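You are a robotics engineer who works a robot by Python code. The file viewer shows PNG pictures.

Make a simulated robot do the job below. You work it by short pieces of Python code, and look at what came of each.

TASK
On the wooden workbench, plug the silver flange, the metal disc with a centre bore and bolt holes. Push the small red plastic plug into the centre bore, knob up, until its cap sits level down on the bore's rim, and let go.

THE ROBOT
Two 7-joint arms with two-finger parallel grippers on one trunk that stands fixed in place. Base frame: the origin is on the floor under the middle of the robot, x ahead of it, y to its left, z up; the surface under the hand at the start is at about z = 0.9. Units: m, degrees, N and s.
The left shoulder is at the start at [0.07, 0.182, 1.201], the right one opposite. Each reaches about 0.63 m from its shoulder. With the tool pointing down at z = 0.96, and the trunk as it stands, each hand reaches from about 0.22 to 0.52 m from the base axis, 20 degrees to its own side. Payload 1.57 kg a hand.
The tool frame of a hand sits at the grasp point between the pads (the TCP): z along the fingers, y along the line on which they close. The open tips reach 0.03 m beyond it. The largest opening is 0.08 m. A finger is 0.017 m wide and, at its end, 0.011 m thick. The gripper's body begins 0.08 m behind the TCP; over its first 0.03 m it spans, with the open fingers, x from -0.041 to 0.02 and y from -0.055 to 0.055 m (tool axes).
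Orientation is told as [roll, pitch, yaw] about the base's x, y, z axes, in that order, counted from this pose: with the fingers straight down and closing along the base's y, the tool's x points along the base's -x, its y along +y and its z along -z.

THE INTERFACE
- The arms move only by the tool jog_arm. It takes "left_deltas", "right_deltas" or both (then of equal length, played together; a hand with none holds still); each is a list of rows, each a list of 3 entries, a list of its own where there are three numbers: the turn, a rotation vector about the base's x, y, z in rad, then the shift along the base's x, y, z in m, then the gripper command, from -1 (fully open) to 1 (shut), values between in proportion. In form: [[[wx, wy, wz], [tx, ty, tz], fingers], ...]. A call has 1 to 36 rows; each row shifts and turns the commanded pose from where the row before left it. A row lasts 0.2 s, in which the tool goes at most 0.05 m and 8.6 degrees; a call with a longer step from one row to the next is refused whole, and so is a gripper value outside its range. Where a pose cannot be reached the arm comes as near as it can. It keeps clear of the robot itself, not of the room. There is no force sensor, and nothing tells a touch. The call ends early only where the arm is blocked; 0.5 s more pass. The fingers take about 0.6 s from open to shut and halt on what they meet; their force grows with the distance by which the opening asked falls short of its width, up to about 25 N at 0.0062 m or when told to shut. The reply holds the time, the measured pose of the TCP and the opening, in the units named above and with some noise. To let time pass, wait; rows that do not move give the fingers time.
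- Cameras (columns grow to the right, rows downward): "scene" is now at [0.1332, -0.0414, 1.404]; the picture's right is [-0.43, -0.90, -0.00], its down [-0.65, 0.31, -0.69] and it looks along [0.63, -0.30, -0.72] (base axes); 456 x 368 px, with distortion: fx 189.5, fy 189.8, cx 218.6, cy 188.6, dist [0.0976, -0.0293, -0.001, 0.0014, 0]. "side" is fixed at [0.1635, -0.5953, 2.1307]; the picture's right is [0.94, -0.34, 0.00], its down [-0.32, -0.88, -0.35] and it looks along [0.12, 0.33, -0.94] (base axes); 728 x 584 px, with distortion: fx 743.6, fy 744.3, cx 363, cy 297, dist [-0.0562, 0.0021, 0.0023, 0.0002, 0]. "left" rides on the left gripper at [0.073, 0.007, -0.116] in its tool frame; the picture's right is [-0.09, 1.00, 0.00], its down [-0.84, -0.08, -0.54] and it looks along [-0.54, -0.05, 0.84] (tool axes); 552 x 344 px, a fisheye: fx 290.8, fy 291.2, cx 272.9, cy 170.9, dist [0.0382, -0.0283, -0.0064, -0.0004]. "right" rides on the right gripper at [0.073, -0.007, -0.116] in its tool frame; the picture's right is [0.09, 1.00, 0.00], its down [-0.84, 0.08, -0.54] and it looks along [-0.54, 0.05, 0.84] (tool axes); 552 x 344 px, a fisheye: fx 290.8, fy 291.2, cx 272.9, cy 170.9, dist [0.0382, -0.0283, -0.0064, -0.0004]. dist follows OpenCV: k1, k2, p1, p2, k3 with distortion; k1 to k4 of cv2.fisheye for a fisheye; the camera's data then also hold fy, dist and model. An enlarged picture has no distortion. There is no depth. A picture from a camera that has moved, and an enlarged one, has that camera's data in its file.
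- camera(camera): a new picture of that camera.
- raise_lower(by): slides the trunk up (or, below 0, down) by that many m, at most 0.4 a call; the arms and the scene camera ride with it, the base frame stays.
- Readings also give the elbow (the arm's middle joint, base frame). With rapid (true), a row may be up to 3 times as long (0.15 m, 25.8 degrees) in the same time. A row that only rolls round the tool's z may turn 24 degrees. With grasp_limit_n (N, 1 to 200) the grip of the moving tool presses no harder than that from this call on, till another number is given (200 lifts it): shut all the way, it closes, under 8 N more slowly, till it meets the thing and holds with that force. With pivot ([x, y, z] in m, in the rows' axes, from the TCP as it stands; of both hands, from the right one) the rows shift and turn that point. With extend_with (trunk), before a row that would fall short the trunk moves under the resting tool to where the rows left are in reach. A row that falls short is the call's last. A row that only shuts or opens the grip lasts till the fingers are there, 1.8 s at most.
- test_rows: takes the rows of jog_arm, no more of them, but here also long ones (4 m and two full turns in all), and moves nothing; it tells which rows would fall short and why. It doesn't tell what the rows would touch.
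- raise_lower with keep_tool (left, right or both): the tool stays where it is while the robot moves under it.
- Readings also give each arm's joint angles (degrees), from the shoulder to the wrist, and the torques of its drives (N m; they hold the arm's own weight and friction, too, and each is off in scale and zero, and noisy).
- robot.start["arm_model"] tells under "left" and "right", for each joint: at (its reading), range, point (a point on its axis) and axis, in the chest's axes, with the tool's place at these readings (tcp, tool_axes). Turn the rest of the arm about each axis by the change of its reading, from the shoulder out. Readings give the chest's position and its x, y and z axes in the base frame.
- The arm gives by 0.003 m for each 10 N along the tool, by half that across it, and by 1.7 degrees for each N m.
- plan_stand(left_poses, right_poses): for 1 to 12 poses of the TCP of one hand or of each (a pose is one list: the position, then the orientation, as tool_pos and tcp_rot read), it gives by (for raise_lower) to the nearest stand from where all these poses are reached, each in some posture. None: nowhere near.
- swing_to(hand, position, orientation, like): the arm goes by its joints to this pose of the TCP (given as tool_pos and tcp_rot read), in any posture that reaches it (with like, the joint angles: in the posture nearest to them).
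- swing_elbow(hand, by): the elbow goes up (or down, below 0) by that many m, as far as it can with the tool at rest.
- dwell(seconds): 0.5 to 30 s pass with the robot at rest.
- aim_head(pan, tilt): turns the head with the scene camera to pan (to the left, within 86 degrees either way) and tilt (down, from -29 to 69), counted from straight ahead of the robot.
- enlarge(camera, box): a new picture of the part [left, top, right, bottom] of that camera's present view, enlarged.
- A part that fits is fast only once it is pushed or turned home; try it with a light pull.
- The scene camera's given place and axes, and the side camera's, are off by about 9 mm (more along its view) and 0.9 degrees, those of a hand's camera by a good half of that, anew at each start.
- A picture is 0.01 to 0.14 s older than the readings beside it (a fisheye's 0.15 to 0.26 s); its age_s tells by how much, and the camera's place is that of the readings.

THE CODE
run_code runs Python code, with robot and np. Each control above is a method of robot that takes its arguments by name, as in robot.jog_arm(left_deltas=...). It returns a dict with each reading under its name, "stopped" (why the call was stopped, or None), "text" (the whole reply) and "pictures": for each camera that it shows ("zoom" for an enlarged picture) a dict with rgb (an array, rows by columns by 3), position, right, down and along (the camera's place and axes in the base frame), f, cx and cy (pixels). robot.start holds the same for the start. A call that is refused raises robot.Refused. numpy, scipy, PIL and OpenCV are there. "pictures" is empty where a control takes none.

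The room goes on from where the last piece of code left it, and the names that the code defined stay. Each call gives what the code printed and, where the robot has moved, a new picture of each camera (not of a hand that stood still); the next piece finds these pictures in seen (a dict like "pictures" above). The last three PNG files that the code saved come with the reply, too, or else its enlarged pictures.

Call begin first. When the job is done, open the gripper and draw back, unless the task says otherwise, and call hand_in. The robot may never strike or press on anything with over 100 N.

Request:
begin()

```text
The code runs in /workdir/runs/start0.
clock: 0.0
left_tool_pos: [0.3802, -0.0242, 1.1882]
left_tcp_rot: [0.1, -0.1, 0.2]
left_width: 0.0802
left_joint angles: [120.4, -15.5, -81.0, 28.5, 104.8, -115.2, 49.9]
left_joint torques: [6.01, 1.82, 1.16, -0.35, 0.03, -0.07, -0.06]
left_elbow: [0.2466, 0.1029, 1.3095]
right_tool_pos: [0.2064, -0.2925, 1.1342]
right_tcp_rot: [0.1, 0.1, 0.0]
right_width: 0.0801
right_joint angles: [37.3, 117.0, -5.8, 128.2, 128.5, -101.2, 31.6]
right_joint torques: [1.14, 3.19, 2.33, -1.62, 0.02, 0.0, -0.03]
right_elbow: [0.031, -0.3795, 1.2918]
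trunk travel left (down, up): [-0.838, 0.102]
chest position: [0.002, -0.0024, 1.2015]
chest axes: [[1.0, 0.0, -0.0018], [0.0, 1.0, 0.0019], [0.0018, -0.0019, 1.0]]
head pan, tilt: [-25.7, 46.0]
at 0 s; pictures: scene, right, left, side
```

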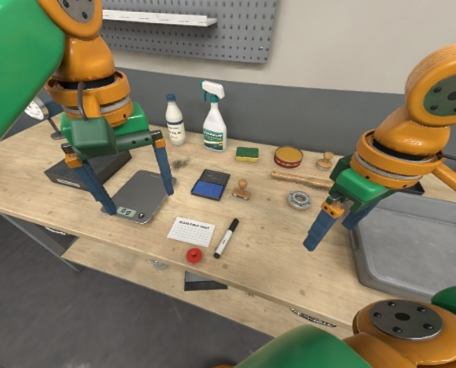

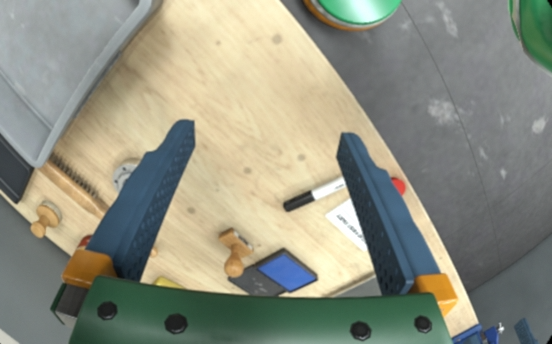

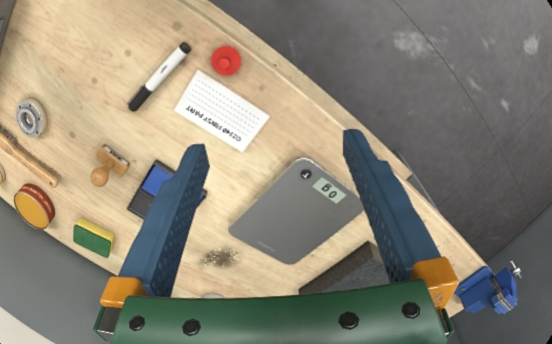

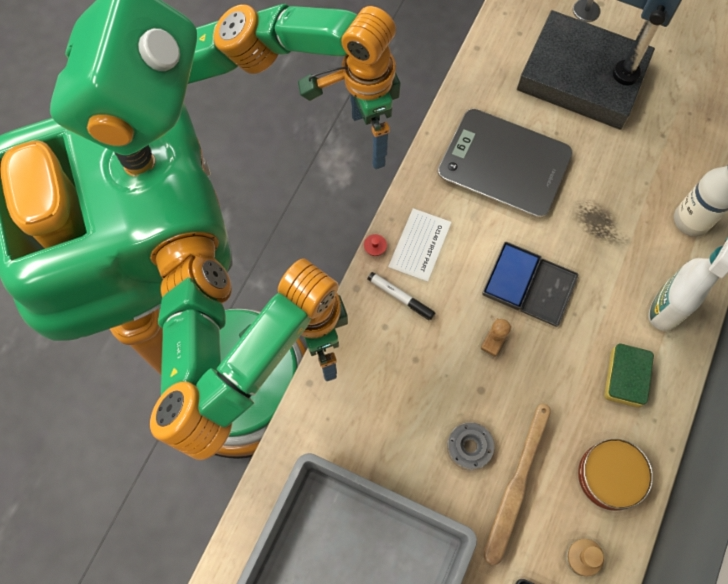

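```python
import cv2, json
from PIL import Image
print({k:(v if k not in('pictures',) else None) for k,v in robot.start.items() if k!='text'})
for k,p in robot.start['pictures'].items():
    print(k,{a:b for a,b in p.items() if a!='rgb'})
def save(p,name,scale=1):
    im=Image.fromarray(np.asarray(p['rgb']).astype(np.uint8))
    if scale!=1: im=im.resize((int(im.width*scale),int(im.height*scale)),Image.LANCZOS)
    im.save(name)
z1=robot.enlarge(camera='side',box=[345,215,405,275])['pictures']['zoom']
z2=robot.enlarge(camera='side',box=[431,405,511,485])['pictures']['zoom']
z3=robot.enlarge(camera='scene',box=[165,230,225,280])['pictures']['zoom']
save(z1,'a.png');save(z2,'b.png');save(z3,'c.png')
for z in (z1,z2,z3): print({a:b for a,b in z.items() if a!='rgb'},z['rgb'].shape)
```

```text
{'stopped': None, 'clock': 0.0, 'left_tool_pos': [0.3802, -0.0242, 1.1882], 'left_tcp_rot': [0.1, -0.1, 0.2], 'left_width': 0.0802, 'left_joint angles': [120.4, -15.5, -81.0, 28.5, 104.8, -115.2, 49.9], 'left_joint torques': [6.01, 1.82, 1.16, -0.35, 0.03, -0.07, -0.06], 'left_elbow': [0.2466, 0.1029, 1.3095], 'right_tool_pos': [0.2064, -0.2925, 1.1342], 'right_tcp_rot': [0.1, 0.1, 0.0], 'right_width': 0.0801, 'right_joint angles': [37.3, 117.0, -5.8, 128.2, 128.5, -101.2, 31.6], 'right_joint torques': [1.14, 3.19, 2.33, -1.62, 0.02, 0.0, -0.03], 'right_elbow': [0.031, -0.3795, 1.2918], 'trunk travel left (down, up)': [-0.838, 0.102], 'chest position': [0.002, -0.0024, 1.2015], 'chest axes': [[1.0, 0.0, -0.0018], [0.0, 1.0, 0.0019], [0.0018, -0.0019, 1.0]], 'head pan, tilt': [-25.7, 46.0], 'pictures': None, 'arm_model': {'left': {'at': [120.41, -15.52, -80.98, 28.52, 104.84, -115.2, 49.93], 'range': [[-66.0, 170.0], [-23.0, 147.0], [-147.0, 147.0], [2.0, 144.0], [-164.0, 164.0], [-115.0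, 115.0], [-172.0, 172.0]], 'point': [[0.0678, 0.1321, -0.0003], [0.0678, 0.1843, -0.0004], [0.1222, 0.1668, 0.0317], [0.2422, 0.1048, 0.1066], [0.2947, 0.0762, 0.1396], [0.3746, -0.0182, 0.1988], [0.3749, -0.0185, 0.1438]], 'axis': [[0.0, -1.0, 0.0019], [-0.5077, 0.0016, 0.8615], [-0.8301, 0.2667, -0.4897], [0.4653, -0.1526, -0.8719], [-0.5827, 0.6887, -0.4315], [-0.7633, -0.6461, -0.0005], [-0.0046, 0.0046, 1.0]], 'slides': [False, False, False, False, False, False, False], 'tcp': [0.3756, -0.0192, -0.0112], 'tool_axes': [[-1.0, -0.0032, -0.0046], [-0.0031, 1.0, -0.0046], [0.0046, -0.0046, -1.0]]}, 'right': {'at': [37.29, 116.97, -5.82, 128.17, 128.52, -101.2, 31.61], 'range': [[-66.0, 170.0], [-23.0, 147.0], [-147.0, 147.0], [2.0, 144.0], [-164.0, 164.0], [-115.0, 115.0], [-172.0, 172.0]], 'point': [[0.0678, -0.1275, 0.0002], [0.0678, -0.1798, 0.0003], [0.0498, -0.2381, 0.024], [0.0266, -0.3753, 0.0912], [0.0873, -0.3583, 0.1176], [0.2017, -0.2877, 0.1443], [0.2018, -0.2879, 0.0893]], 'axis': [[0.0, -1.0, 0.0019], [-0.7945, -0.0012, -0.6073], [-0.2754, -0.8906, 0.362], [-0.4579, 0.4526, 0.7652], [0.8347, 0.5151, 0.1948], [0.5245, -0.8514, 0.0035], [0.0024, -0.0027, -1.0]], 'slides': [False, False, False, False, False, False, False], 'tcp': [0.2022, -0.2883, -0.0657], 'tool_axes': [[-1.0, -0.0004, -0.0024], [-0.0004, 1.0, -0.0027], [0.0024, -0.0027, -1.0]]}}}
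scene {'position': array([ 0.1332, -0.0414,  1.404 ]), 'right': array([-4.329e-01, -9.014e-01, -9.000e-04]), 'down': array([-0.6495,  0.3126, -0.6931]), 'along': array([ 0.6251, -0.2995, -0.7208]), 'f': 189.5, 'cx': 218.6, 'cy': 188.6, 'fy': 189.8, 'dist': array([ 0.0976, -0.0293, -0.001 ,  0.0014,  0.    ]), 'model': 'radial', 'age_s': 0.046}
right {'position': array([ 0.133 , -0.3006,  1.2495]), 'right': array([-0.0928,  0.9957,  0.0013]), 'down': array([0.8373, 0.0773, 0.5413]), 'along': array([ 0.5388,  0.0513, -0.8409]), 'f': 290.8, 'cx': 272.9, 'cy': 170.9, 'fy': 291.2, 'dist': array([ 0.0382, -0.0283, -0.0064, -0.0004]), 'model': 'fisheye', 'age_s': 0.181}
left {'position': array([ 0.3091, -0.0169,  1.304 ]), 'right': array([8.87e-02, 9.96e-01, 5.00e-04]), 'down': array([ 0.8365, -0.0747,  0.5427]), 'along': array([ 0.5406, -0.0477, -0.8399]), 'f': 290.8, 'cx': 272.9, 'cy': 170.9, 'fy': 291.2, 'dist': array([ 0.0382, -0.0283, -0.0064, -0.0004]), 'model': 'fisheye', 'age_s': 0.211}
side {'position': array([ 0.1635, -0.5953,  2.1307]), 'right': array([ 0.9406, -0.3395,  0.    ]), 'down': array([-0.3178, -0.8805, -0.3518]), 'along': array([ 0.1194,  0.3309, -0.9361]), 'f': 743.6, 'cx': 363.0, 'cy': 297.0, 'fy': 744.3, 'dist': array([-0.0562,  0.0021,  0.0023,  0.0002,  0.    ]), 'model': 'radial', 'age_s': 0.096}
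{'position': array([ 0.1635, -0.5953,  2.1307]), 'right': array([ 0.9406, -0.3395,  0.    ]), 'down': array([-0.3178, -0.8805, -0.3518]), 'along': array([ 0.1194,  0.3309, -0.9361]), 'f': 7193.2, 'cx': 247.7, 'cy': 794.0, 'age_s': 0.096} (581, 728, 3)
{'position': array([ 0.1635, -0.5953,  2.1307]), 'right': array([ 0.9406, -0.3395,  0.    ]), 'down': array([-0.3178, -0.8805, -0.3518]), 'along': array([ 0.1194,  0.3309, -0.9361]), 'f': 5363.0, 'cx': -417.5, 'cy': -778.8, 'age_s': 0.096} (581, 728, 3)
{'position': array([ 0.1332, -0.0414,  1.404 ]), 'right': array([-4.329e-01, -9.014e-01, -9.000e-04]), 'down': array([-0.6495,  0.3126, -0.6931]), 'along': array([ 0.6251, -0.2995, -0.7208]), 'f': 1451.7, 'cx': 407.0, 'cy': -313.4, 'age_s': 0.046} (373, 456, 3)
at 0 s; pictures: a.png, b.png, c.png
```

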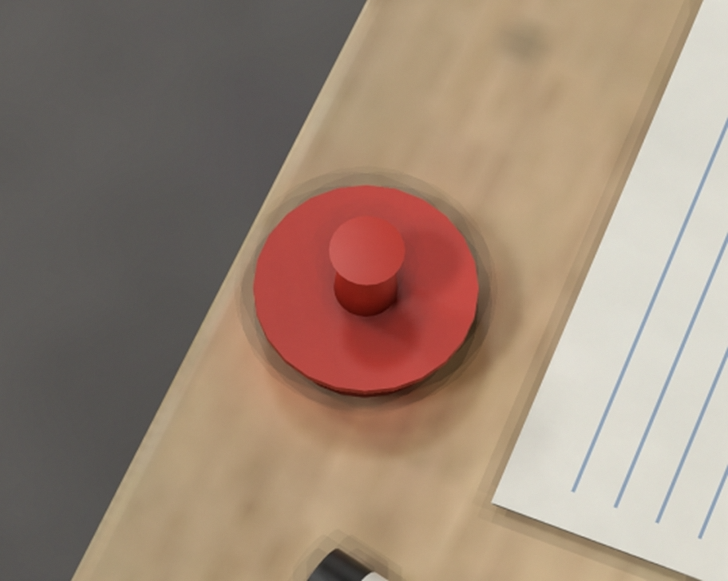

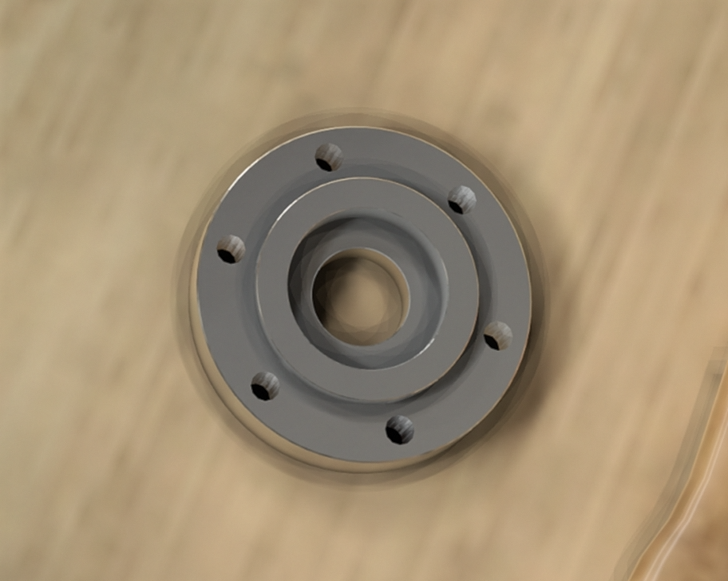

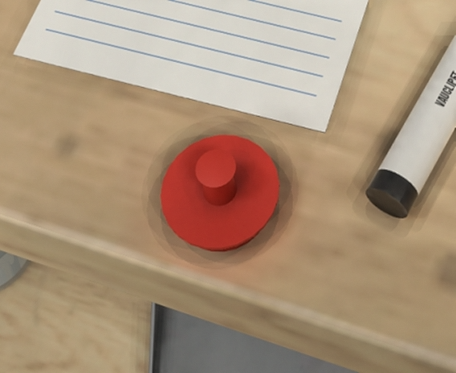

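```python
def ray(p,u,v):
    f=p['f']; fy=p.get('fy',f)
    K=np.array([[f,0,p['cx']],[0,fy,p['cy']],[0,0,1.]])
    pt=np.array([[[u,v]]],float)
    m=p.get('model')
    if m=='fisheye': x,y=cv2.fisheye.undistortPoints(pt,K,np.array(p['dist'],float))[0,0]
    elif m=='radial': x,y=cv2.undistortPoints(pt,K,np.array(p['dist'],float))[0,0]
    else: x,y=(u-p['cx'])/f,(v-p['cy'])/fy
    d=x*np.array(p['right'])+y*np.array(p['down'])+np.array(p['along'])
    return np.array(p['position'],float),d/np.linalg.norm(d)
def proj(p,P):
    P=np.atleast_2d(P)-np.array(p['position'])
    c=np.stack([P@np.array(p['right']),P@np.array(p['down']),P@np.array(p['along'])],1)
    f=p['f']; fy=p.get('fy',f)
    K=np.array([[f,0,p['cx']],[0,fy,p['cy']],[0,0,1.]])
    m=p.get('model')
    if m=='fisheye': o=cv2.fisheye.projectPoints(c[None],np.zeros(3),np.zeros(3),K,np.array(p['dist'],float))[0][0]
    elif m=='radial': o=cv2.projectPoints(c,np.zeros(3),np.zeros(3),K,np.array(p['dist'],float))[0][:,0]
    else: o=np.stack([c[:,0]/c[:,2]*f+p['cx'],c[:,1]/c[:,2]*fy+p['cy']],1)
    return o
def tri(rs):
    A=np.zeros((3,3));b=np.zeros(3)
    for o,d in rs:
        M=np.eye(3)-np.outer(d,d);A+=M;b+=M@o
    X=np.linalg.solve(A,b)
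    return X,[round(float(np.linalg.norm(np.cross(X-o,d))),4) for o,d in rs]
def onz(p,u,v,z):
    o,d=ray(p,u,v); return o+d*(z-o[2])/d[2]
np.set_printoptions(precision=4,suppress=True,linewidth=150)
S=robot.start['pictures']
print('plug knob top',tri([ray(z1,367,250),ray(z3,215,167),ray(S['left'],227,63)]))
print('plug cap',tri([ray(z1,366,288),ray(z3,220,191),ray(S['left'],226,60.5)]))
print('flange',tri([ray(z2,367,288),ray(S['scene'],299.5,199),ray(S['left'],30,117)]))
z4=robot.enlarge(camera='left',box=[196,35,256,85])['pictures']['zoom']
z5=robot.enlarge(camera='scene',box=[275,180,325,220])['pictures']['zoom']
z6=robot.enlarge(camera='left',box=[0,90,70,145])['pictures']['zoom']
save(z4,'a.png');save(z5,'b.png');save(z6,'c.png')
```

```text
plug knob top (array([ 0.3744, -0.08  ,  0.9274]), [0.003, 0.006, 0.0067])
plug cap (array([ 0.3732, -0.0814,  0.9134]), [0.003, 0.0072, 0.0078])
flange (array([ 0.3997, -0.4677,  0.9144]), [0.002, 0.0027, 0.0045])
at 0 s; pictures: a.png, b.png, c.png
```

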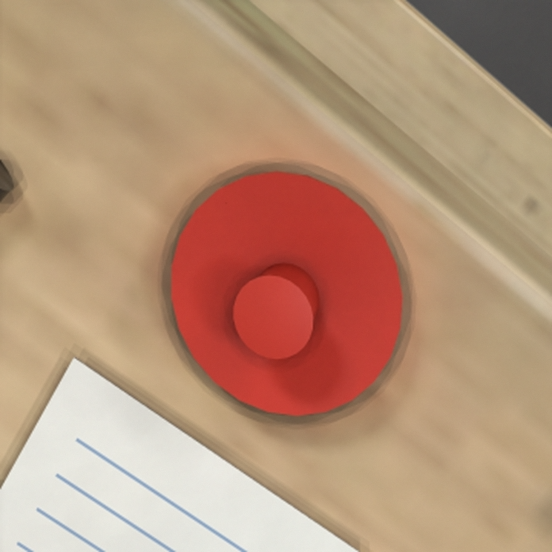

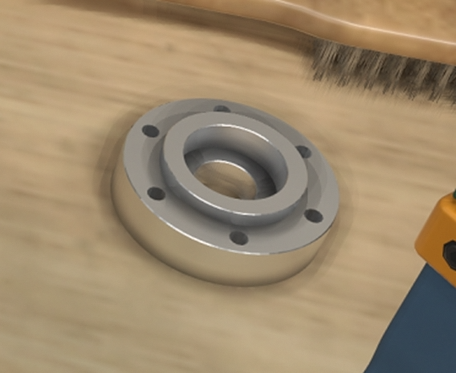

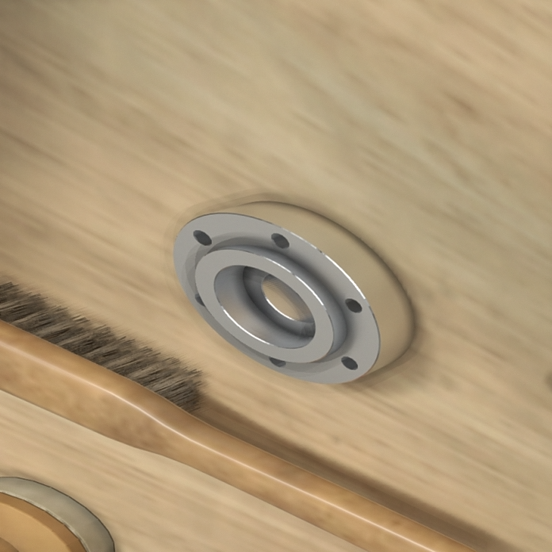

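```python
from scipy.spatial.transform import Rotation as Rot
R0=np.array([[-1,0,0],[0,1,0],[0,0,-1.]])
def Rof(rpy): return Rot.from_euler('xyz',rpy,degrees=True).as_matrix()@R0
for nm,uv in dict(stand=(590,70),scale=(505,160),tray=(310,458),tray2=(474,535),brush=(520,480),spray=(670,310),bottle=(695,220),stamp=(496,340)).items():
    print(nm,onz(S['side'],*uv,0.9))
for yaw in (0,-20,-40,20,-60,-90,45):
    try:
        r=robot.plan_stand(right_poses=[[0.374,-0.08,0.945,0,0,yaw],[0.374,-0.08,1.05,0,0,yaw],[0.40,-0.468,0.945,0,0,yaw],[0.40,-0.468,1.05,0,0,yaw]])
        print(yaw,r['text'])
    except Exception as e: print(yaw,e)
rows=[[[0,0,0],[-0.008,0.035,0],-1]]*7
print(robot.test_rows(left_deltas=rows)['text'])
```

```text
stand [0.9195 0.1458 0.9   ]
scale [0.6703 0.0105 0.9   ]
tray [ 0.1433 -0.3954  0.9   ]
tray2 [ 0.3494 -0.5987  0.9   ]
brush [ 0.4528 -0.5453  0.9   ]
spray [ 0.8244 -0.3677  0.9   ]
bottle [ 0.9547 -0.2256  0.9   ]
stamp [ 0.5103 -0.3132  0.9   ]
0 by: None
-20 by: None
-40 by: None
20 by: None
-60 by: None
-90 by: None
45 by: None
every row is in reach
at 0 s; pictures: scene, side
```

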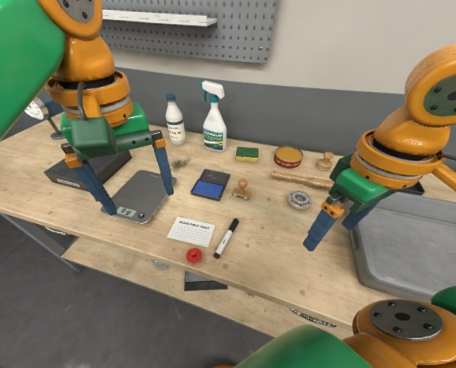

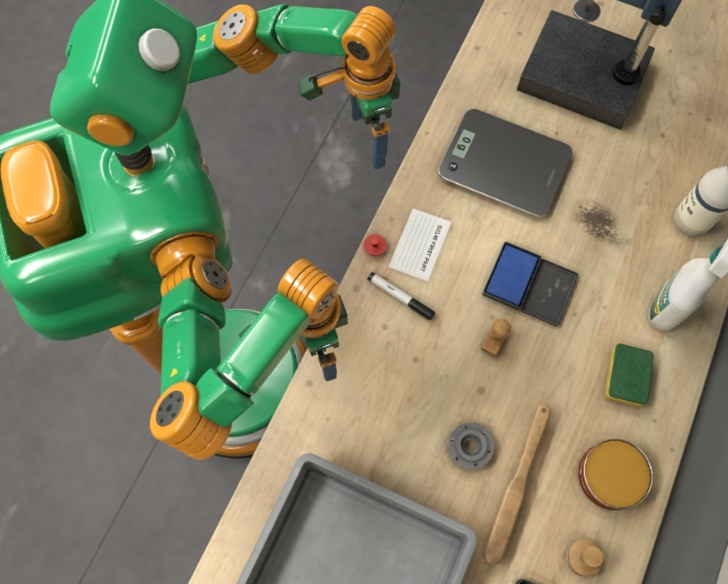

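```python
r=robot.jog_arm(left_deltas=rows); print(r['text'])
def ps(poses):
    try: return robot.plan_stand(right_poses=poses)['text']
    except Exception as e: return str(e)
for pitch in (0,-5,-10,-15,-20):
  for yaw in (-40,):
    print(pitch,yaw,'| plug',ps([[0.374,-0.08,0.945,0,pitch,0],[0.374,-0.08,1.05,0,pitch,0]]),'| fl',ps([[0.40,-0.468,0.945,0,pitch,yaw]]),'| fl2',ps([[0.40,-0.468,0.945,0,pitch,yaw],[0.40,-0.468,1.03,0,pitch,yaw]]))
```

```text
clock: 2.6
left_tool_pos: [0.3206, 0.2237, 1.1884]
left_tcp_rot: [0.1, 0.0, 0.2]
left_width: 0.0802
left_joint angles: [141.9, 50.7, -109.2, 93.6, 123.6, -109.8, 43.5]
left_joint torques: [4.84, -1.64, 2.29, -0.9, 0.05, 0.0, -0.03]
left_elbow: [0.172, 0.339, 1.3181]
right_tool_pos: [0.2075, -0.2916, 1.133]
right_tcp_rot: [0.1, 0.1, 0.0]
right_width: 0.0801
right_joint angles: [37.2, 116.7, -6.0, 127.9, 128.3, -101.3, 31.4]
right_joint torques: [0.78, 2.95, 2.5, -1.72, 0.0, 0.01, -0.04]
right_elbow: [0.0312, -0.3785, 1.2915]
left joints allow a turn about the tool's z of: [220.0, -140.0]
trunk travel left (down, up): [-0.838, 0.102]
chest position: [0.0019, -0.0004, 1.2006]
chest axes: [[1.0, 0.0, -0.0013], [0.0, 1.0, 0.0003], [0.0013, -0.0003, 1.0]]
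head pan, tilt: [-25.7, 46.0]
0 -40 | plug by: 0.0 | fl by: None | fl2 by: None
-5 -40 | plug by: 0.0 | fl by: None | fl2 by: None
-10 -40 | plug by: 0.0 | fl by: None | fl2 by: None
-15 -40 | plug by: 0.0 | fl by: 0.0 | fl2 by: 0.0
-20 -40 | plug by: 0.0 | fl by: 0.0 | fl2 by: 0.0
at 3 s; pictures: scene, left, side
```

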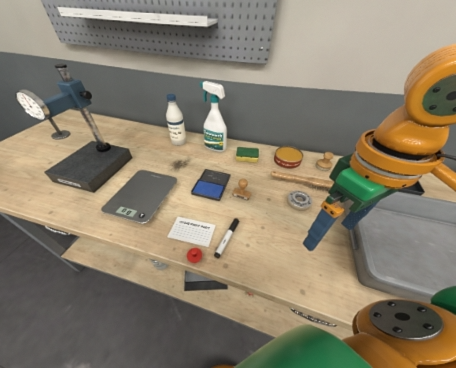

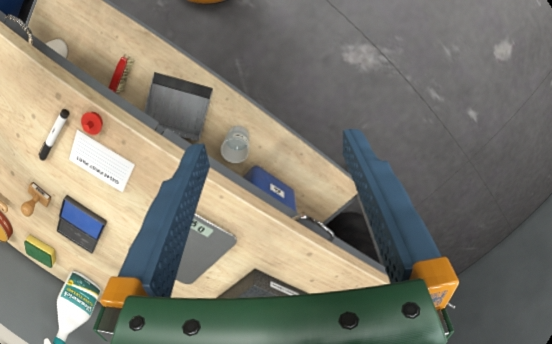

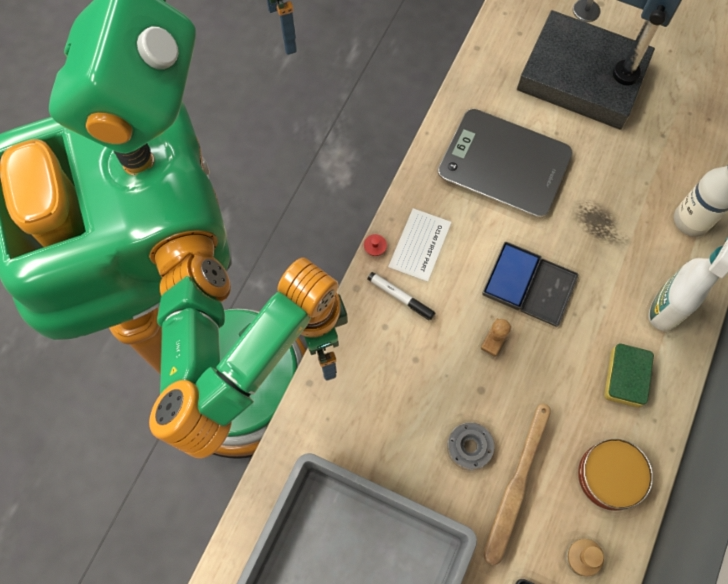

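```python
state={'r':r}
def cur(hand='right'):
    r=state['r']; return np.array(r[hand+'_tool_pos']),Rof(r[hand+'_tcp_rot'])
def mkrows(dp,dw,g,step=0.03,astep=6,n=None):
    if n is None: n=max(1,int(np.ceil(np.linalg.norm(dp)/step)),int(np.ceil(np.degrees(np.linalg.norm(dw))/astep)))
    return [[[float(a) for a in dw/n],[float(a) for a in dp/n],float(g)] for _ in range(n)]
def rows_to(pos,rpy,g,hand='right',**k):
    p,R=cur(hand)
    dw=Rot.from_matrix(Rof(rpy)@R.T).as_rotvec()
    return mkrows(np.array(pos)-p,dw,g,**k)
def brief(r,hand='right'):
    print('t',r['clock'],'pos',r[hand+'_tool_pos'],'rot',r[hand+'_tcp_rot'],'w',r[hand+'_width'],'stop',r['stopped'],'\n   q',r[hand+'_joint angles'],'tau',r[hand+'_joint torques'])
def jog(rows,hand='right',show=True,**k):
    r=robot.jog_arm(**{hand+'_deltas':rows},**k); state['r']=r
    if show: brief(r,hand)
    return r
def goto(pos,rpy,g,hand='right',show=True,**k):
    rows=rows_to(pos,rpy,g,hand,**k)
    t=robot.test_rows(**{hand+'_deltas':rows})['text']
    if 'every row is in reach' not in t: print(t); raise RuntimeError('not reachable')
    return jog(rows,hand,show)
r=goto([0.36,-0.43,1.03],[0,-20,-40],-1)
print(r['text']); print(r['pictures'].keys())
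```

```text
t 4.7 pos [0.3602, -0.4301, 1.0305] rot [-0.1, -19.6, -40.0] w 0.0801 stop None 
   q [-11.3, 101.0, 8.5, 98.2, 84.6, -73.1, 52.7] tau [3.03, 5.84, 3.24, -0.72, -0.11, 0.2, -0.17]
clock: 4.7
left_tool_pos: [0.3204, 0.2227, 1.1867]
left_tcp_rot: [0.1, 0.0, 0.2]
left_width: 0.0802
left_joint angles: [142.1, 50.8, -109.1, 93.8, 123.7, -109.9, 43.7]
left_joint torques: [4.67, -1.76, 2.29, -1.16, 0.09, -0.16, -0.06]
left_elbow: [0.172, 0.339, 1.3181]
right_tool_pos: [0.3602, -0.4301, 1.0305]
right_tcp_rot: [-0.1, -19.6, -40.0]
right_width: 0.0801
right_joint angles: [-11.3, 101.0, 8.5, 98.2, 84.6, -73.1, 52.7]
right_joint torques: [3.03, 5.84, 3.24, -0.72, -0.11, 0.2, -0.17]
right_elbow: [0.1007, -0.3979, 1.2397]
right joints allow a turn about the tool's z of: [120.0, -220.0]
trunk travel left (down, up): [-0.838, 0.102]
chest position: [0.0031, -0.0006, 1.2004]
chest axes: [[1.0, -0.0001, -0.0024], [0.0001, 1.0, 0.0008], [0.0024, -0.0008, 1.0]]
head pan, tilt: [-25.7, 46.0]
dict_keys([])
at 5 s; pictures: scene, right, side
```

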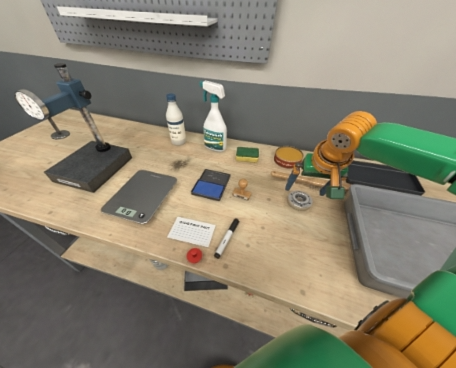

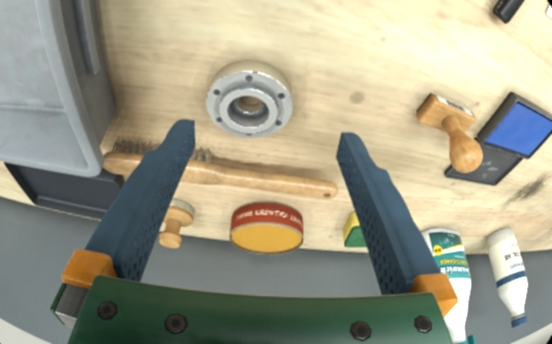

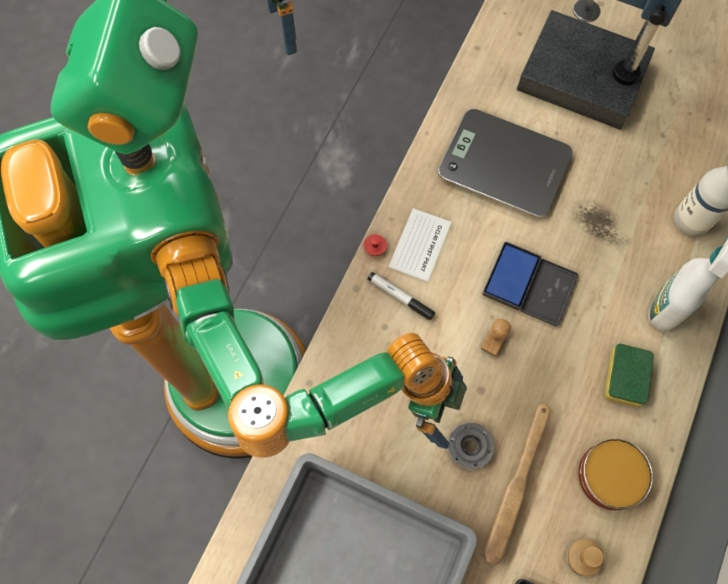

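```python
views=[]
def look(cam,P,half,hand='right',rest=True):
    if rest:
        r=robot.dwell(seconds=0.5); state['r']=r
    r=state['r']
    p=robot.camera(camera=cam)['pictures'][cam]
    u,v=proj(p,P)[0]
    H,W=p['rgb'].shape[:2]
    hx,hy=(half,half) if np.isscalar(half) else half
    box=[int(max(0,u-hx)),int(max(0,v-hy)),int(min(W,u+hx)),int(min(H,v+hy))]
    z=robot.enlarge(camera=cam,box=box)['pictures']['zoom']
    return dict(cam=cam,full=p,z=z,pos=np.array(r[hand+'_tool_pos']),rpy=np.array(r[hand+'_tcp_rot']),w=r[hand+'_width'])
F=np.array([0.3997,-0.4677,0.9144])
views.append(look('right',F,55))
for pos,rpy in [([0.385,-0.455,1.0],[0,-20,-40]),([0.36,-0.43,1.02],[0,-10,-80]),([0.35,-0.45,1.02],[0,-15,5]),([0.33,-0.41,0.99],[0,-25,-40]),([0.35,-0.42,1.06],[0,0,-40])]:
    try: goto(pos,rpy,-1)
    except RuntimeError: continue
    views.append(look('right',F,60))
def sheet(ims,name,cols=3,size=460):
    rows=(len(ims)+cols-1)//cols
    out=Image.new('RGB',(cols*size,rows*size))
    for i,a in enumerate(ims):
        im=Image.fromarray(np.asarray(a).astype(np.uint8)); s=size/max(im.size)
        out.paste(im.resize((int(im.width*s),int(im.height*s)),Image.LANCZOS),((i%cols)*size,(i//cols)*size))
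    out.save(name)
sheet([v['z']['rgb'] for v in views],'a.png')
for v in views: print(v['z']['rgb'].shape,{a:b for a,b in v['z'].items() if a!='rgb'})
```

```text
t 6.1 pos [0.3854, -0.4555, 0.9988] rot [0.0, -19.9, -39.8] w 0.0801 stop None 
   q [-35.4, 109.6, 16.6, 83.8, 93.9, -57.4, 45.9] tau [4.38, 4.58, 2.92, -1.01, -0.15, 0.15, -0.02]
t 9.1 pos [0.3568, -0.4279, 1.0209] rot [-0.2, -10.1, -80.0] w 0.0801 stop None 
   q [-36.7, 119.0, 17.6, 80.4, 107.0, -71.8, 83.1] tau [4.35, 4.81, 2.99, -1.63, -0.04, -0.03, -0.07]
t 13.0 pos [0.3509, -0.451, 1.0212] rot [0.2, -15.1, 5.2] w 0.0801 stop None 
   q [-17.2, 95.8, 16.1, 78.5, 99.9, -75.2, -15.5] tau [3.66, 6.15, 3.38, -0.06, 0.0, 0.26, -0.01]
t 15.7 pos [0.3311, -0.4089, 0.9894] rot [-0.3, -24.7, -39.9] w 0.0801 stop None 
   q [-15.0, 67.1, 26.0, 117.6, 53.4, -94.1, 52.7] tau [3.16, 4.84, 3.0, 1.0, -0.3, 0.29, -0.04]
t 17.6 pos [0.3492, -0.4207, 1.0599] rot [0.0, 0.0, -39.8] w 0.0801 stop None 
   q [-34.7, 117.7, 22.0, 70.0, 116.7, -83.7, 31.9] tau [4.75, 4.25, 2.49, -1.14, -0.03, 0.06, -0.01]
(552, 552, 3) {'position': array([ 0.2724, -0.3669,  1.1145]), 'right': array([ 0.5762,  0.8167, -0.0327]), 'down': array([ 0.5113, -0.329 ,  0.7939]), 'along': array([ 0.6376, -0.4741, -0.6072]), 'f': 1350.3, 'cx': 290.6, 'cy': 621.2, 'age_s': 0.184}
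(552, 552, 3) {'position': array([ 0.2978, -0.3919,  1.0836]), 'right': array([ 0.5707,  0.8205, -0.0316]), 'down': array([ 0.5104, -0.3245,  0.7964]), 'along': array([ 0.6433, -0.4706, -0.604 ]), 'f': 1205.4, 'cx': 270.7, 'cy': 642.8, 'age_s': 0.188}
(552, 552, 3) {'position': array([ 0.3358, -0.3382,  1.1223]), 'right': array([ 0.965 ,  0.2613, -0.0204]), 'down': array([ 0.2048, -0.7034,  0.6807]), 'along': array([ 0.1635, -0.6611, -0.7323]), 'f': 1248.0, 'cx': 102.4, 'cy': 480.1, 'age_s': 0.173}
(552, 552, 3) {'position': array([ 0.2508, -0.4665,  1.1117]), 'right': array([-0.1747,  0.9844, -0.0214]), 'down': array([0.658 , 0.1329, 0.7412]), 'along': array([ 0.7325,  0.1154, -0.6709]), 'f': 1235.5, 'cx': 406.3, 'cy': 542.4, 'age_s': 0.175}
(552, 552, 3) {'position': array([ 0.2377, -0.3411,  1.0635]), 'right': array([ 0.5745,  0.8173, -0.0434]), 'down': array([ 0.4615, -0.2797,  0.8419]), 'along': array([ 0.676 , -0.5037, -0.5379]), 'f': 1292.4, 'cx': 298.9, 'cy': 359.5, 'age_s': 0.16}
(552, 552, 3) {'position': array([ 0.2888, -0.3793,  1.1742]), 'right': array([ 0.5707,  0.8212, -0.0024]), 'down': array([ 0.69  , -0.4779,  0.5436]), 'along': array([ 0.4452, -0.3119, -0.8394]), 'f': 1287.0, 'cx': 317.8, 'cy': 383.3, 'age_s': 0.158}
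at 18 s; pictures: scene, right, side, a.png
```

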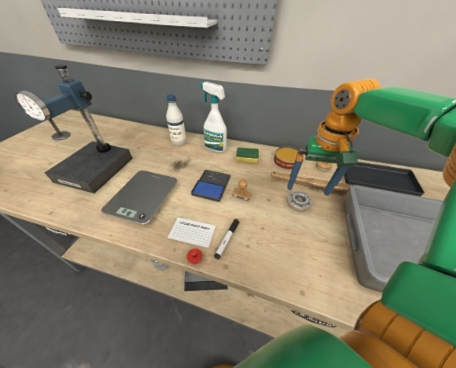

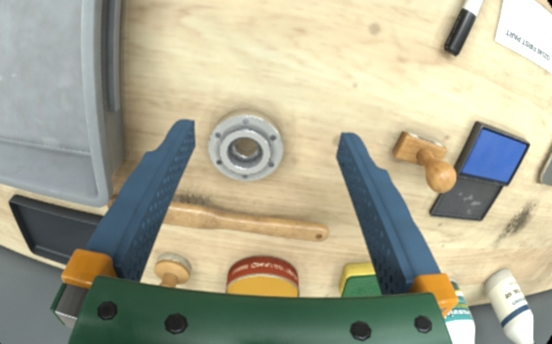

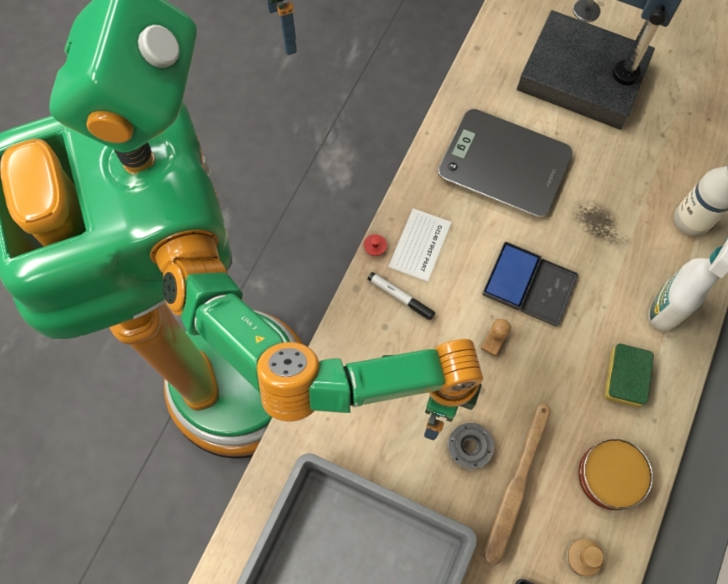

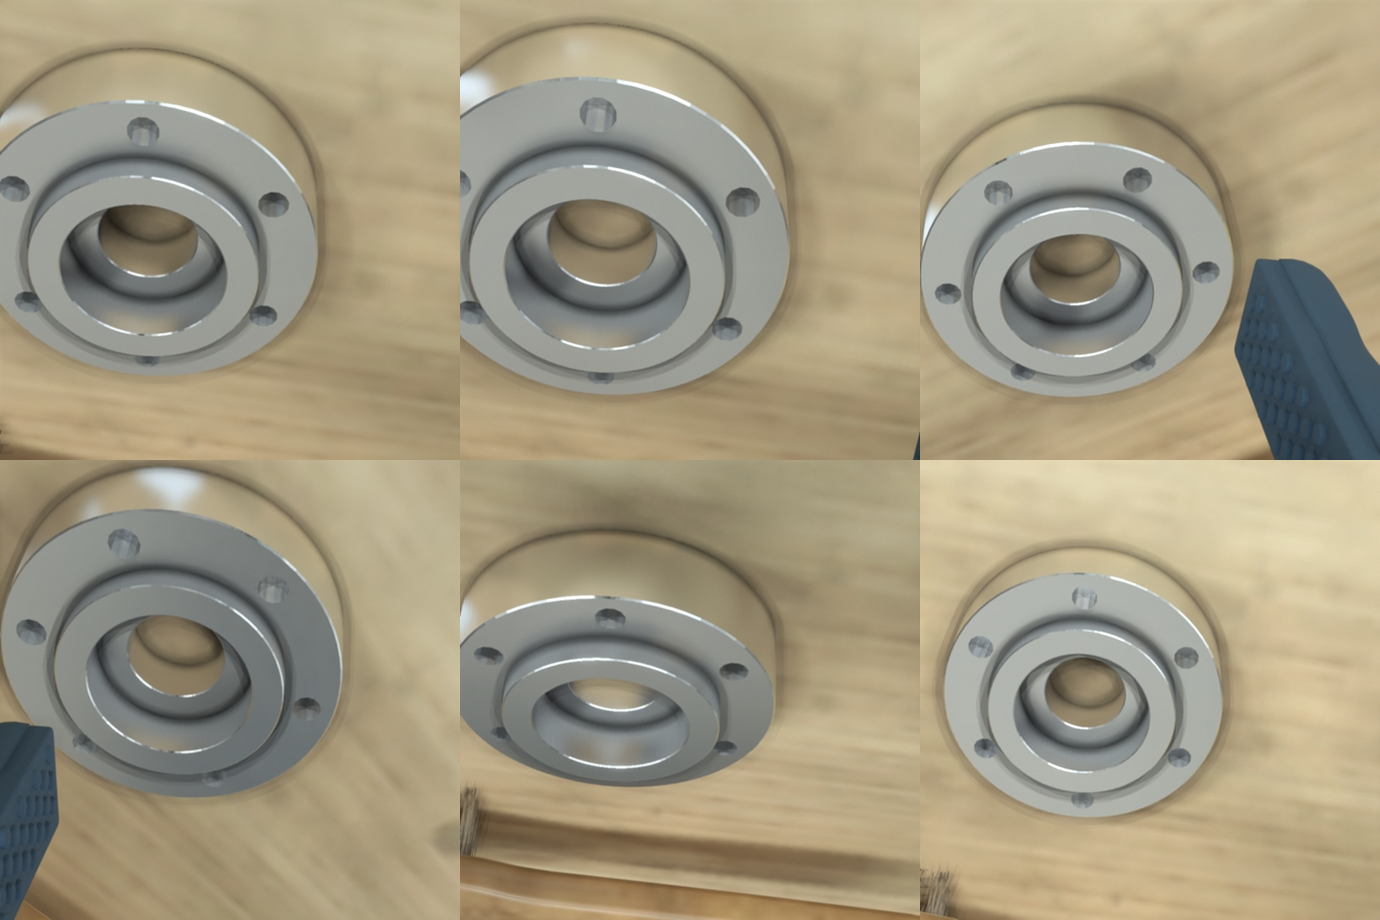

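```python
from scipy.optimize import least_squares
obs={0:{0:(143,131),1:(273.5,204),2:(263,315),4:(28,301),5:(14,188)},
1:{0:(598,114),1:(742,202),2:(727,328)},
2:{0:(999,192),1:(1137.5,179.5),2:(1206,271.5),5:(947.5,293)},
3:{0:(273,589),5:(124,543),4:(31,632),1:(307,708.5)},
4:{0:(610,618),1:(734,671),5:(488.5,655.5)},
5:{0:(1084.5,598),1:(1186.5,657.5),2:(1179,757.5),3:(1082,800),4:(985,748),5:(980.5,646.5)}}
O=[]
for i,d in obs.items():
    for h,(u,v) in d.items():
        O.append((i,h,(u-(i%3)*460+0.5)*1.2-0.5,(v-(i//3)*460+0.5)*1.2-0.5))
def corr(p,c):
    M=np.stack([p['right'],p['down'],p['along']],1)
    U,_,Vt=np.linalg.svd(M); M=U@Vt
    M2=M@Rot.from_rotvec(c[:3]).as_matrix()
    q=dict(p); q['position']=np.array(p['position'])+M@c[3:6]
    q['right'],q['down'],q['along']=M2.T
    return q
for h in range(6):
    rs=[ray(views[i]['z'],u,v) for i,hh,u,v in O if hh==h]
    if len(rs)>1: print(h,tri(rs))
def hole(x,h): 
    a=x[3]-h*np.pi/3
    return np.array([x[0]+x[4]*np.cos(a),x[1]+x[4]*np.sin(a),x[2]])
def res(x):
    out=[]
    for i,h,u,v in O:
        q=corr(views[i]['z'],x[5:11]); q=corr(q,x[11+6*i:17+6*i])
        out+=list((proj(q,hole(x,h))[0]-[u,v])/1.0)
    out+=list(x[5:8]/np.radians(0.6))+list(x[8:11]/0.004)
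    pv=x[11:].reshape(-1,6)
    out+=list((pv[:,:3]/np.radians(0.08)).ravel())+list((pv[:,3:]/0.0003).ravel())
    return np.array(out)
x0=np.r_[0.39,-0.475,0.915,np.radians(140),0.032,np.zeros(6),np.zeros(36)]
s=least_squares(res,x0,x_scale=0.001)
x=s.x; cov=np.linalg.inv(s.jac.T@s.jac)
print(x[:5],np.degrees(x[5:8]),x[8:11]); print(np.sqrt(np.diag(cov))[:11]); print(s.cost, np.round(s.fun[:2*len(O)],1)); print(x[11:].reshape(-1,6))
```

```text
0 (array([ 0.3647, -0.4635,  0.9179]), [0.0004, 0.0004, 0.0024, 0.0015, 0.0001, 0.0005])
1 (array([ 0.3938, -0.4519,  0.9176]), [0.0004, 0.0006, 0.0023, 0.0014, 0.0002, 0.0005])
2 (array([ 0.4181, -0.4713,  0.9171]), [0.0006, 0.0009, 0.0019, 0.0006])
4 (array([ 0.384 , -0.5136,  0.9198]), [0.0006, 0.0009, 0.0003])
5 (array([ 0.3597, -0.4942,  0.9184]), [0.0005, 0.0023, 0.0016, 0.0001, 0.0005])
[ 0.3909 -0.4808  0.918   2.4707  0.0315] [-0.287   0.2626  0.3394] [ 0.0016 -0.0007 -0.0008]
[0.0005 0.0006 0.0017 0.0058 0.0002 0.0037 0.0043 0.0046 0.001  0.0016 0.0016]
5.4923746218176515 [ 0.2 -0.5 -0.3  0.1 -0.4  0.1  0.4  0.2  0.2 -0.1  0.2  0.   0.4 -0.4 -0.6  0.2 -0.6  0.2  0.  -0.  -0.   0.2  0.7  0.1  0.5 -0.3 -0.3  0.3 -0.3
 -0.1 -0.2  0.4  0.3 -0.2 -0.4  0.2  0.1 -0.1 -0.2 -1.  -0.2  0.3  0.5  0.5  0.1 -0.8  0.2  0.3 -0.2  0.4]
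[[ 0.0003  0.0002  0.0002  0.     -0.0001  0.    ]
 [ 0.0005 -0.0002  0.0001 -0.     -0.0001 -0.    ]
 [-0.0011  0.0002 -0.0001  0.      0.0002  0.    ]
 [-0.001  -0.0005 -0.0002 -0.0001  0.0002 -0.    ]
 [ 0.0003 -0.0002  0.0001 -0.     -0.0001  0.    ]
 [ 0.0009  0.0006 -0.0001  0.0001 -0.0001 -0.    ]]
at 18 s; pictures: none, as the robot has not moved
```

```python
xF=x.copy(); C=x[5:11].copy()
Pp=np.array([0.370,-0.088,0.92])
pviews=[]
for pos,rpy in [([0.34,-0.09,1.05],[0,0,0]),([0.36,-0.08,1.0],[0,-10,-45]),([0.355,-0.09,1.0],[0,-20,-10]),([0.355,-0.11,1.0],[0,-20,35]),([0.33,-0.10,0.985],[0,-30,10])]:
    try: goto(pos,rpy,-1)
    except RuntimeError: continue
    pviews.append(look('right',Pp,50))
sheet([v['z']['rgb'] for v in pviews],'a.png')
```

```text
right hand would fall short: row 12 (row 12: joint 1, 2 at its end (1 is at the shoulder); short by 0.013 m and 1.0 degrees; another posture of the arm reaches the last pose; with extend_with the robot looks for a place from which the rows are in reach)
right hand would fall short: row 11, 12 (row 11: joint 1, 2 at its end (1 is at the shoulder); short by 0.023 m and 1.0 degrees; another posture of the arm reaches the last pose; with extend_with the robot looks for a place from which the rows are in reach)
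right hand would fall short: row 12 (row 12: joint 1, 2 at its end (1 is at the shoulder); short by 0.021 m and 2.0 degrees; another posture of the arm reaches the last pose; with extend_with the robot looks for a place from which the rows are in reach)
t 21.2 pos [0.3535, -0.108, 1.0015] rot [-0.3, -20.0, 34.8] w 0.0801 stop None 
   q [-50.8, 140.9, 42.8, 127.9, 85.9, -43.1, 49.1] tau [5.43, 0.54, 2.42, -0.68, -0.19, 0.25, -0.07]
t 23.2 pos [0.3316, -0.0997, 0.9821] rot [0.2, -29.8, 10.0] w 0.0801 stop None 
   q [-62.6, 146.8, 49.4, 144.2, 50.5, -64.3, 111.3] tau [5.01, -0.13, 2.17, -0.25, -0.27, -0.07, -0.07]
at 24 s; pictures: scene, right, side, a.png
```

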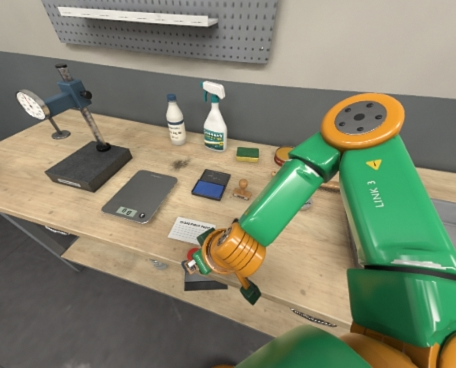

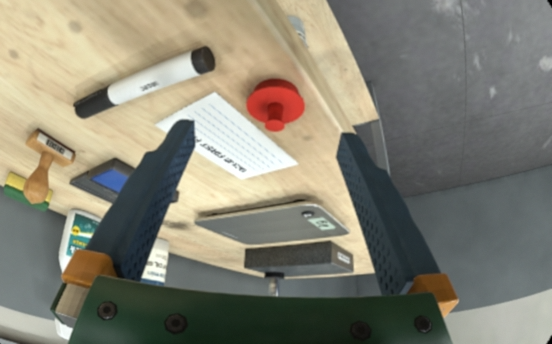

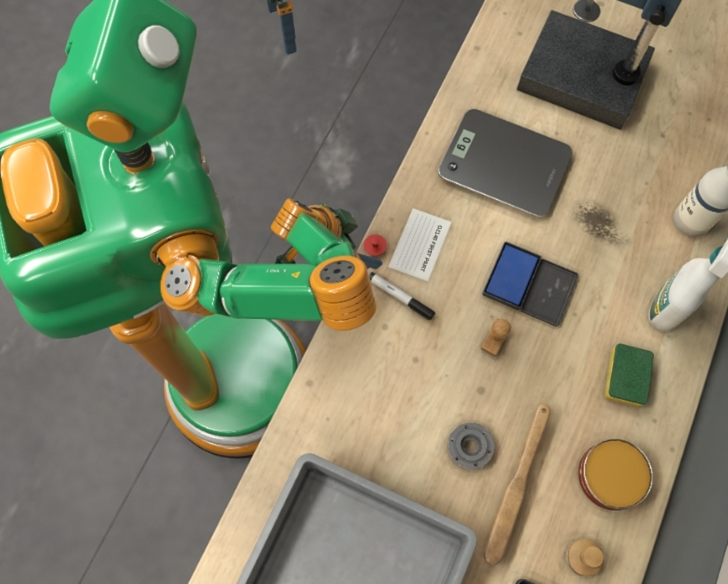

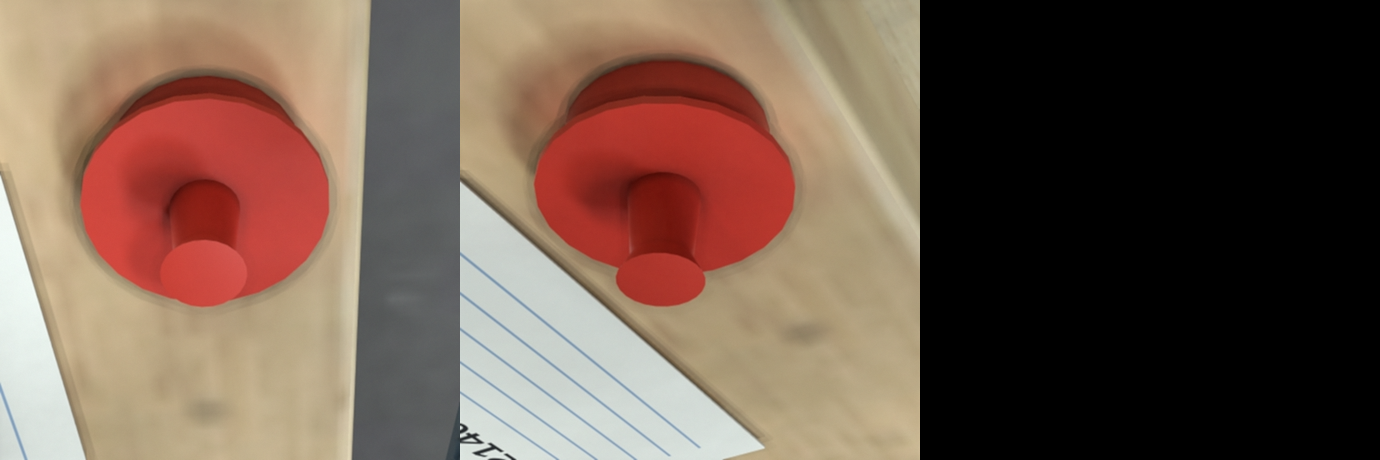

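```python
AM=robot.start['arm_model']
def fk(q,hand='right',chest=np.array([0.002,-0.001,1.2005])):
    m=AM[hand]; T=np.eye(4); pts=[]
    for j in range(7):
        a=np.array(m['axis'][j],float);a/=np.linalg.norm(a); p=np.array(m['point'][j])
        pts.append((T@np.r_[p,1])[:3]+chest)
        R=Rot.from_rotvec(a*np.radians(q[j]-m['at'][j])).as_matrix()
        Tj=np.eye(4);Tj[:3,:3]=R;Tj[:3,3]=p-R@p
        T=T@Tj
    return (T@np.r_[m['tcp'],1])[:3]+chest, T[:3,:3]@np.array(m['tool_axes']).T, np.array(pts)
print(fk(state['r']['right_joint angles'])[:2],cur())
def ik(pos,rpy,q0,hand='right',dz=0,wq=1e-5):
    rg=np.array(AM[hand]['range']); R=Rof(rpy)
    def f(q):
        p,Rq,_=fk(q,hand); 
        return np.r_[p+[0,0,dz]-pos,0.2*Rot.from_matrix(Rq@R.T).as_rotvec(),wq*(q-q0)]
    s=least_squares(f,np.clip(q0,rg[:,0]+1,rg[:,1]-1),bounds=(rg[:,0],rg[:,1]))
    return np.round(s.x,1),round(float(np.linalg.norm(s.fun[:6])),4),fk(s.x,hand)[2][3]
for q0 in ([-11,101,8,98,85,-73,53],[30,80,0,100,85,-73,0],[70,60,-40,90,110,-80,0]):
    for pos,rpy in [([0.367,-0.09,0.945],[0,-20,15]),([0.367,-0.09,1.02],[0,-20,15]),([0.385,-0.475,0.96],[0,-20,-43]),([0.385,-0.475,1.02],[0,-20,-43])]:
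        print(pos,rpy,ik(np.array(pos),rpy,np.array(q0,float)))
    print()
for nm,uv in dict(top=[(203.5,273),(660.5-460,279.5)],cap=[(205,203),(665-460,188)]).items():
    print(nm,tri([ray(corr(v['z'],C),(a+.5)*1.2-.5,(b+.5)*1.2-.5) for v,(a,b) in zip(pviews,uv)]))
```

```text
(array([ 0.3297, -0.0998,  0.9836]), array([[-0.854 , -0.1766,  0.4895],
       [-0.1537,  0.9843,  0.0869],
       [-0.4971, -0.001 , -0.8677]])) (array([ 0.3324, -0.0993,  0.9828]), array([[-0.8554, -0.1754,  0.4873],
       [-0.1508,  0.9845,  0.0895],
       [-0.4955,  0.003 , -0.8686]]))
[0.367, -0.09, 0.945] [0, -20, 15] (array([-66. , 147. ,  46.2, 123.8,  66.4, -46.6,  83.2]), 0.0143, array([ 0.2513, -0.2861,  1.2652]))
[0.367, -0.09, 1.02] [0, -20, 15] (array([-56.8, 146.5,  56.9, 123.2,  86.3, -57.4,  73.1]), 0.0, array([ 0.2374, -0.2855,  1.2963]))
[0.385, -0.475, 0.96] [0, -20, -43] (array([-51.6, 112.4,  19.8,  74.3,  99.6, -47.3,  43.7]), 0.0, array([ 0.1535, -0.3797,  1.2408]))
[0.385, -0.475, 1.02] [0, -20, -43] (array([-36.9, 111.6,  18.7,  75.4,  99. , -60.1,  41. ]), 0.0, array([ 0.1389, -0.3811,  1.2582]))

[0.367, -0.09, 0.945] [0, -20, 15] (array([  38.6,   27.4,  -46.8,  121. ,   38. , -106.4,   44.7]), 0.0, array([ 0.2075, -0.267 ,  1.0532]))
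[0.367, -0.09, 1.02] [0, -20, 15] (array([  57.1,   28.2,  -47.5,  123.2,   56.5, -115. ,   54.6]), 0.0, array([ 0.2463, -0.2697,  1.1053]))
[0.385, -0.475, 0.96] [0, -20, -43] (array([ 31.5,  66.6, -17.5,  74.3,  54.9, -83. ,  35. ]), 0.0, array([ 0.1367, -0.3786,  1.1332]))
[0.385, -0.475, 1.02] [0, -20, -43] (array([ 43.5,  68.2, -18.3,  75.4,  55.1, -94.7,  33. ]), 0.0, array([ 0.1456, -0.381 ,  1.1524]))

[0.367, -0.09, 0.945] [0, -20, 15] (array([ 54.3,  36.4, -65.7, 121. ,  48.8, -94.5,  57.4]), 0.0, array([ 0.228 , -0.2942,  1.0992]))
[0.367, -0.09, 1.02] [0, -20, 15] (array([  70.6,   36.1,  -63.4,  123.2,   65.8, -102.1,   62.1]), 0.0, array([ 0.2507, -0.2934,  1.1481]))
[0.385, -0.475, 0.96] [0, -20, -43] (array([ 53.6,  76.3, -55.2,  74.3,  69.5, -71.7,  41.1]), 0.0, array([ 0.1335, -0.3886,  1.1702]))
[0.385, -0.475, 1.02] [0, -20, -43] (array([ 63.4,  76.8, -51.6,  75.4,  68.8, -84.8,  38.2]), 0.0, array([ 0.1358, -0.3895,  1.1838]))

top (array([ 0.3701, -0.0896,  0.9284]), [0.0002, 0.0002])
cap (array([ 0.3703, -0.0894,  0.9102]), [0.0004, 0.0004])
at 24 s; pictures: none, as the robot has not moved
```

```python
goto([0.365,-0.14,1.04],[0,-20,15],-1)
r=robot.swing_elbow(hand='right',by=-0.14); state['r']=r; brief(r); print(r['right_elbow'])
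```

```text
t 25.4 pos [0.3627, -0.1418, 1.0393] rot [-0.1, -20.0, 15.2] w 0.0801 stop None 
   q [-43.4, 135.3, 46.1, 128.2, 92.5, -55.0, 60.7] tau [5.08, 1.6, 3.03, -0.87, -0.13, 0.06, 0.0]
t 26.4 pos [0.3626, -0.1421, 1.0392] rot [-0.2, -20.0, 15.1] w 0.0801 stop None 
   q [-63.6, 126.9, 70.7, 128.1, 86.0, -72.0, 60.3] tau [5.3, 0.6, 2.87, -0.5, -0.3, 0.22, 0.0]
[0.206, -0.3421, 1.2605]
at 26 s; pictures: scene, right, side
```

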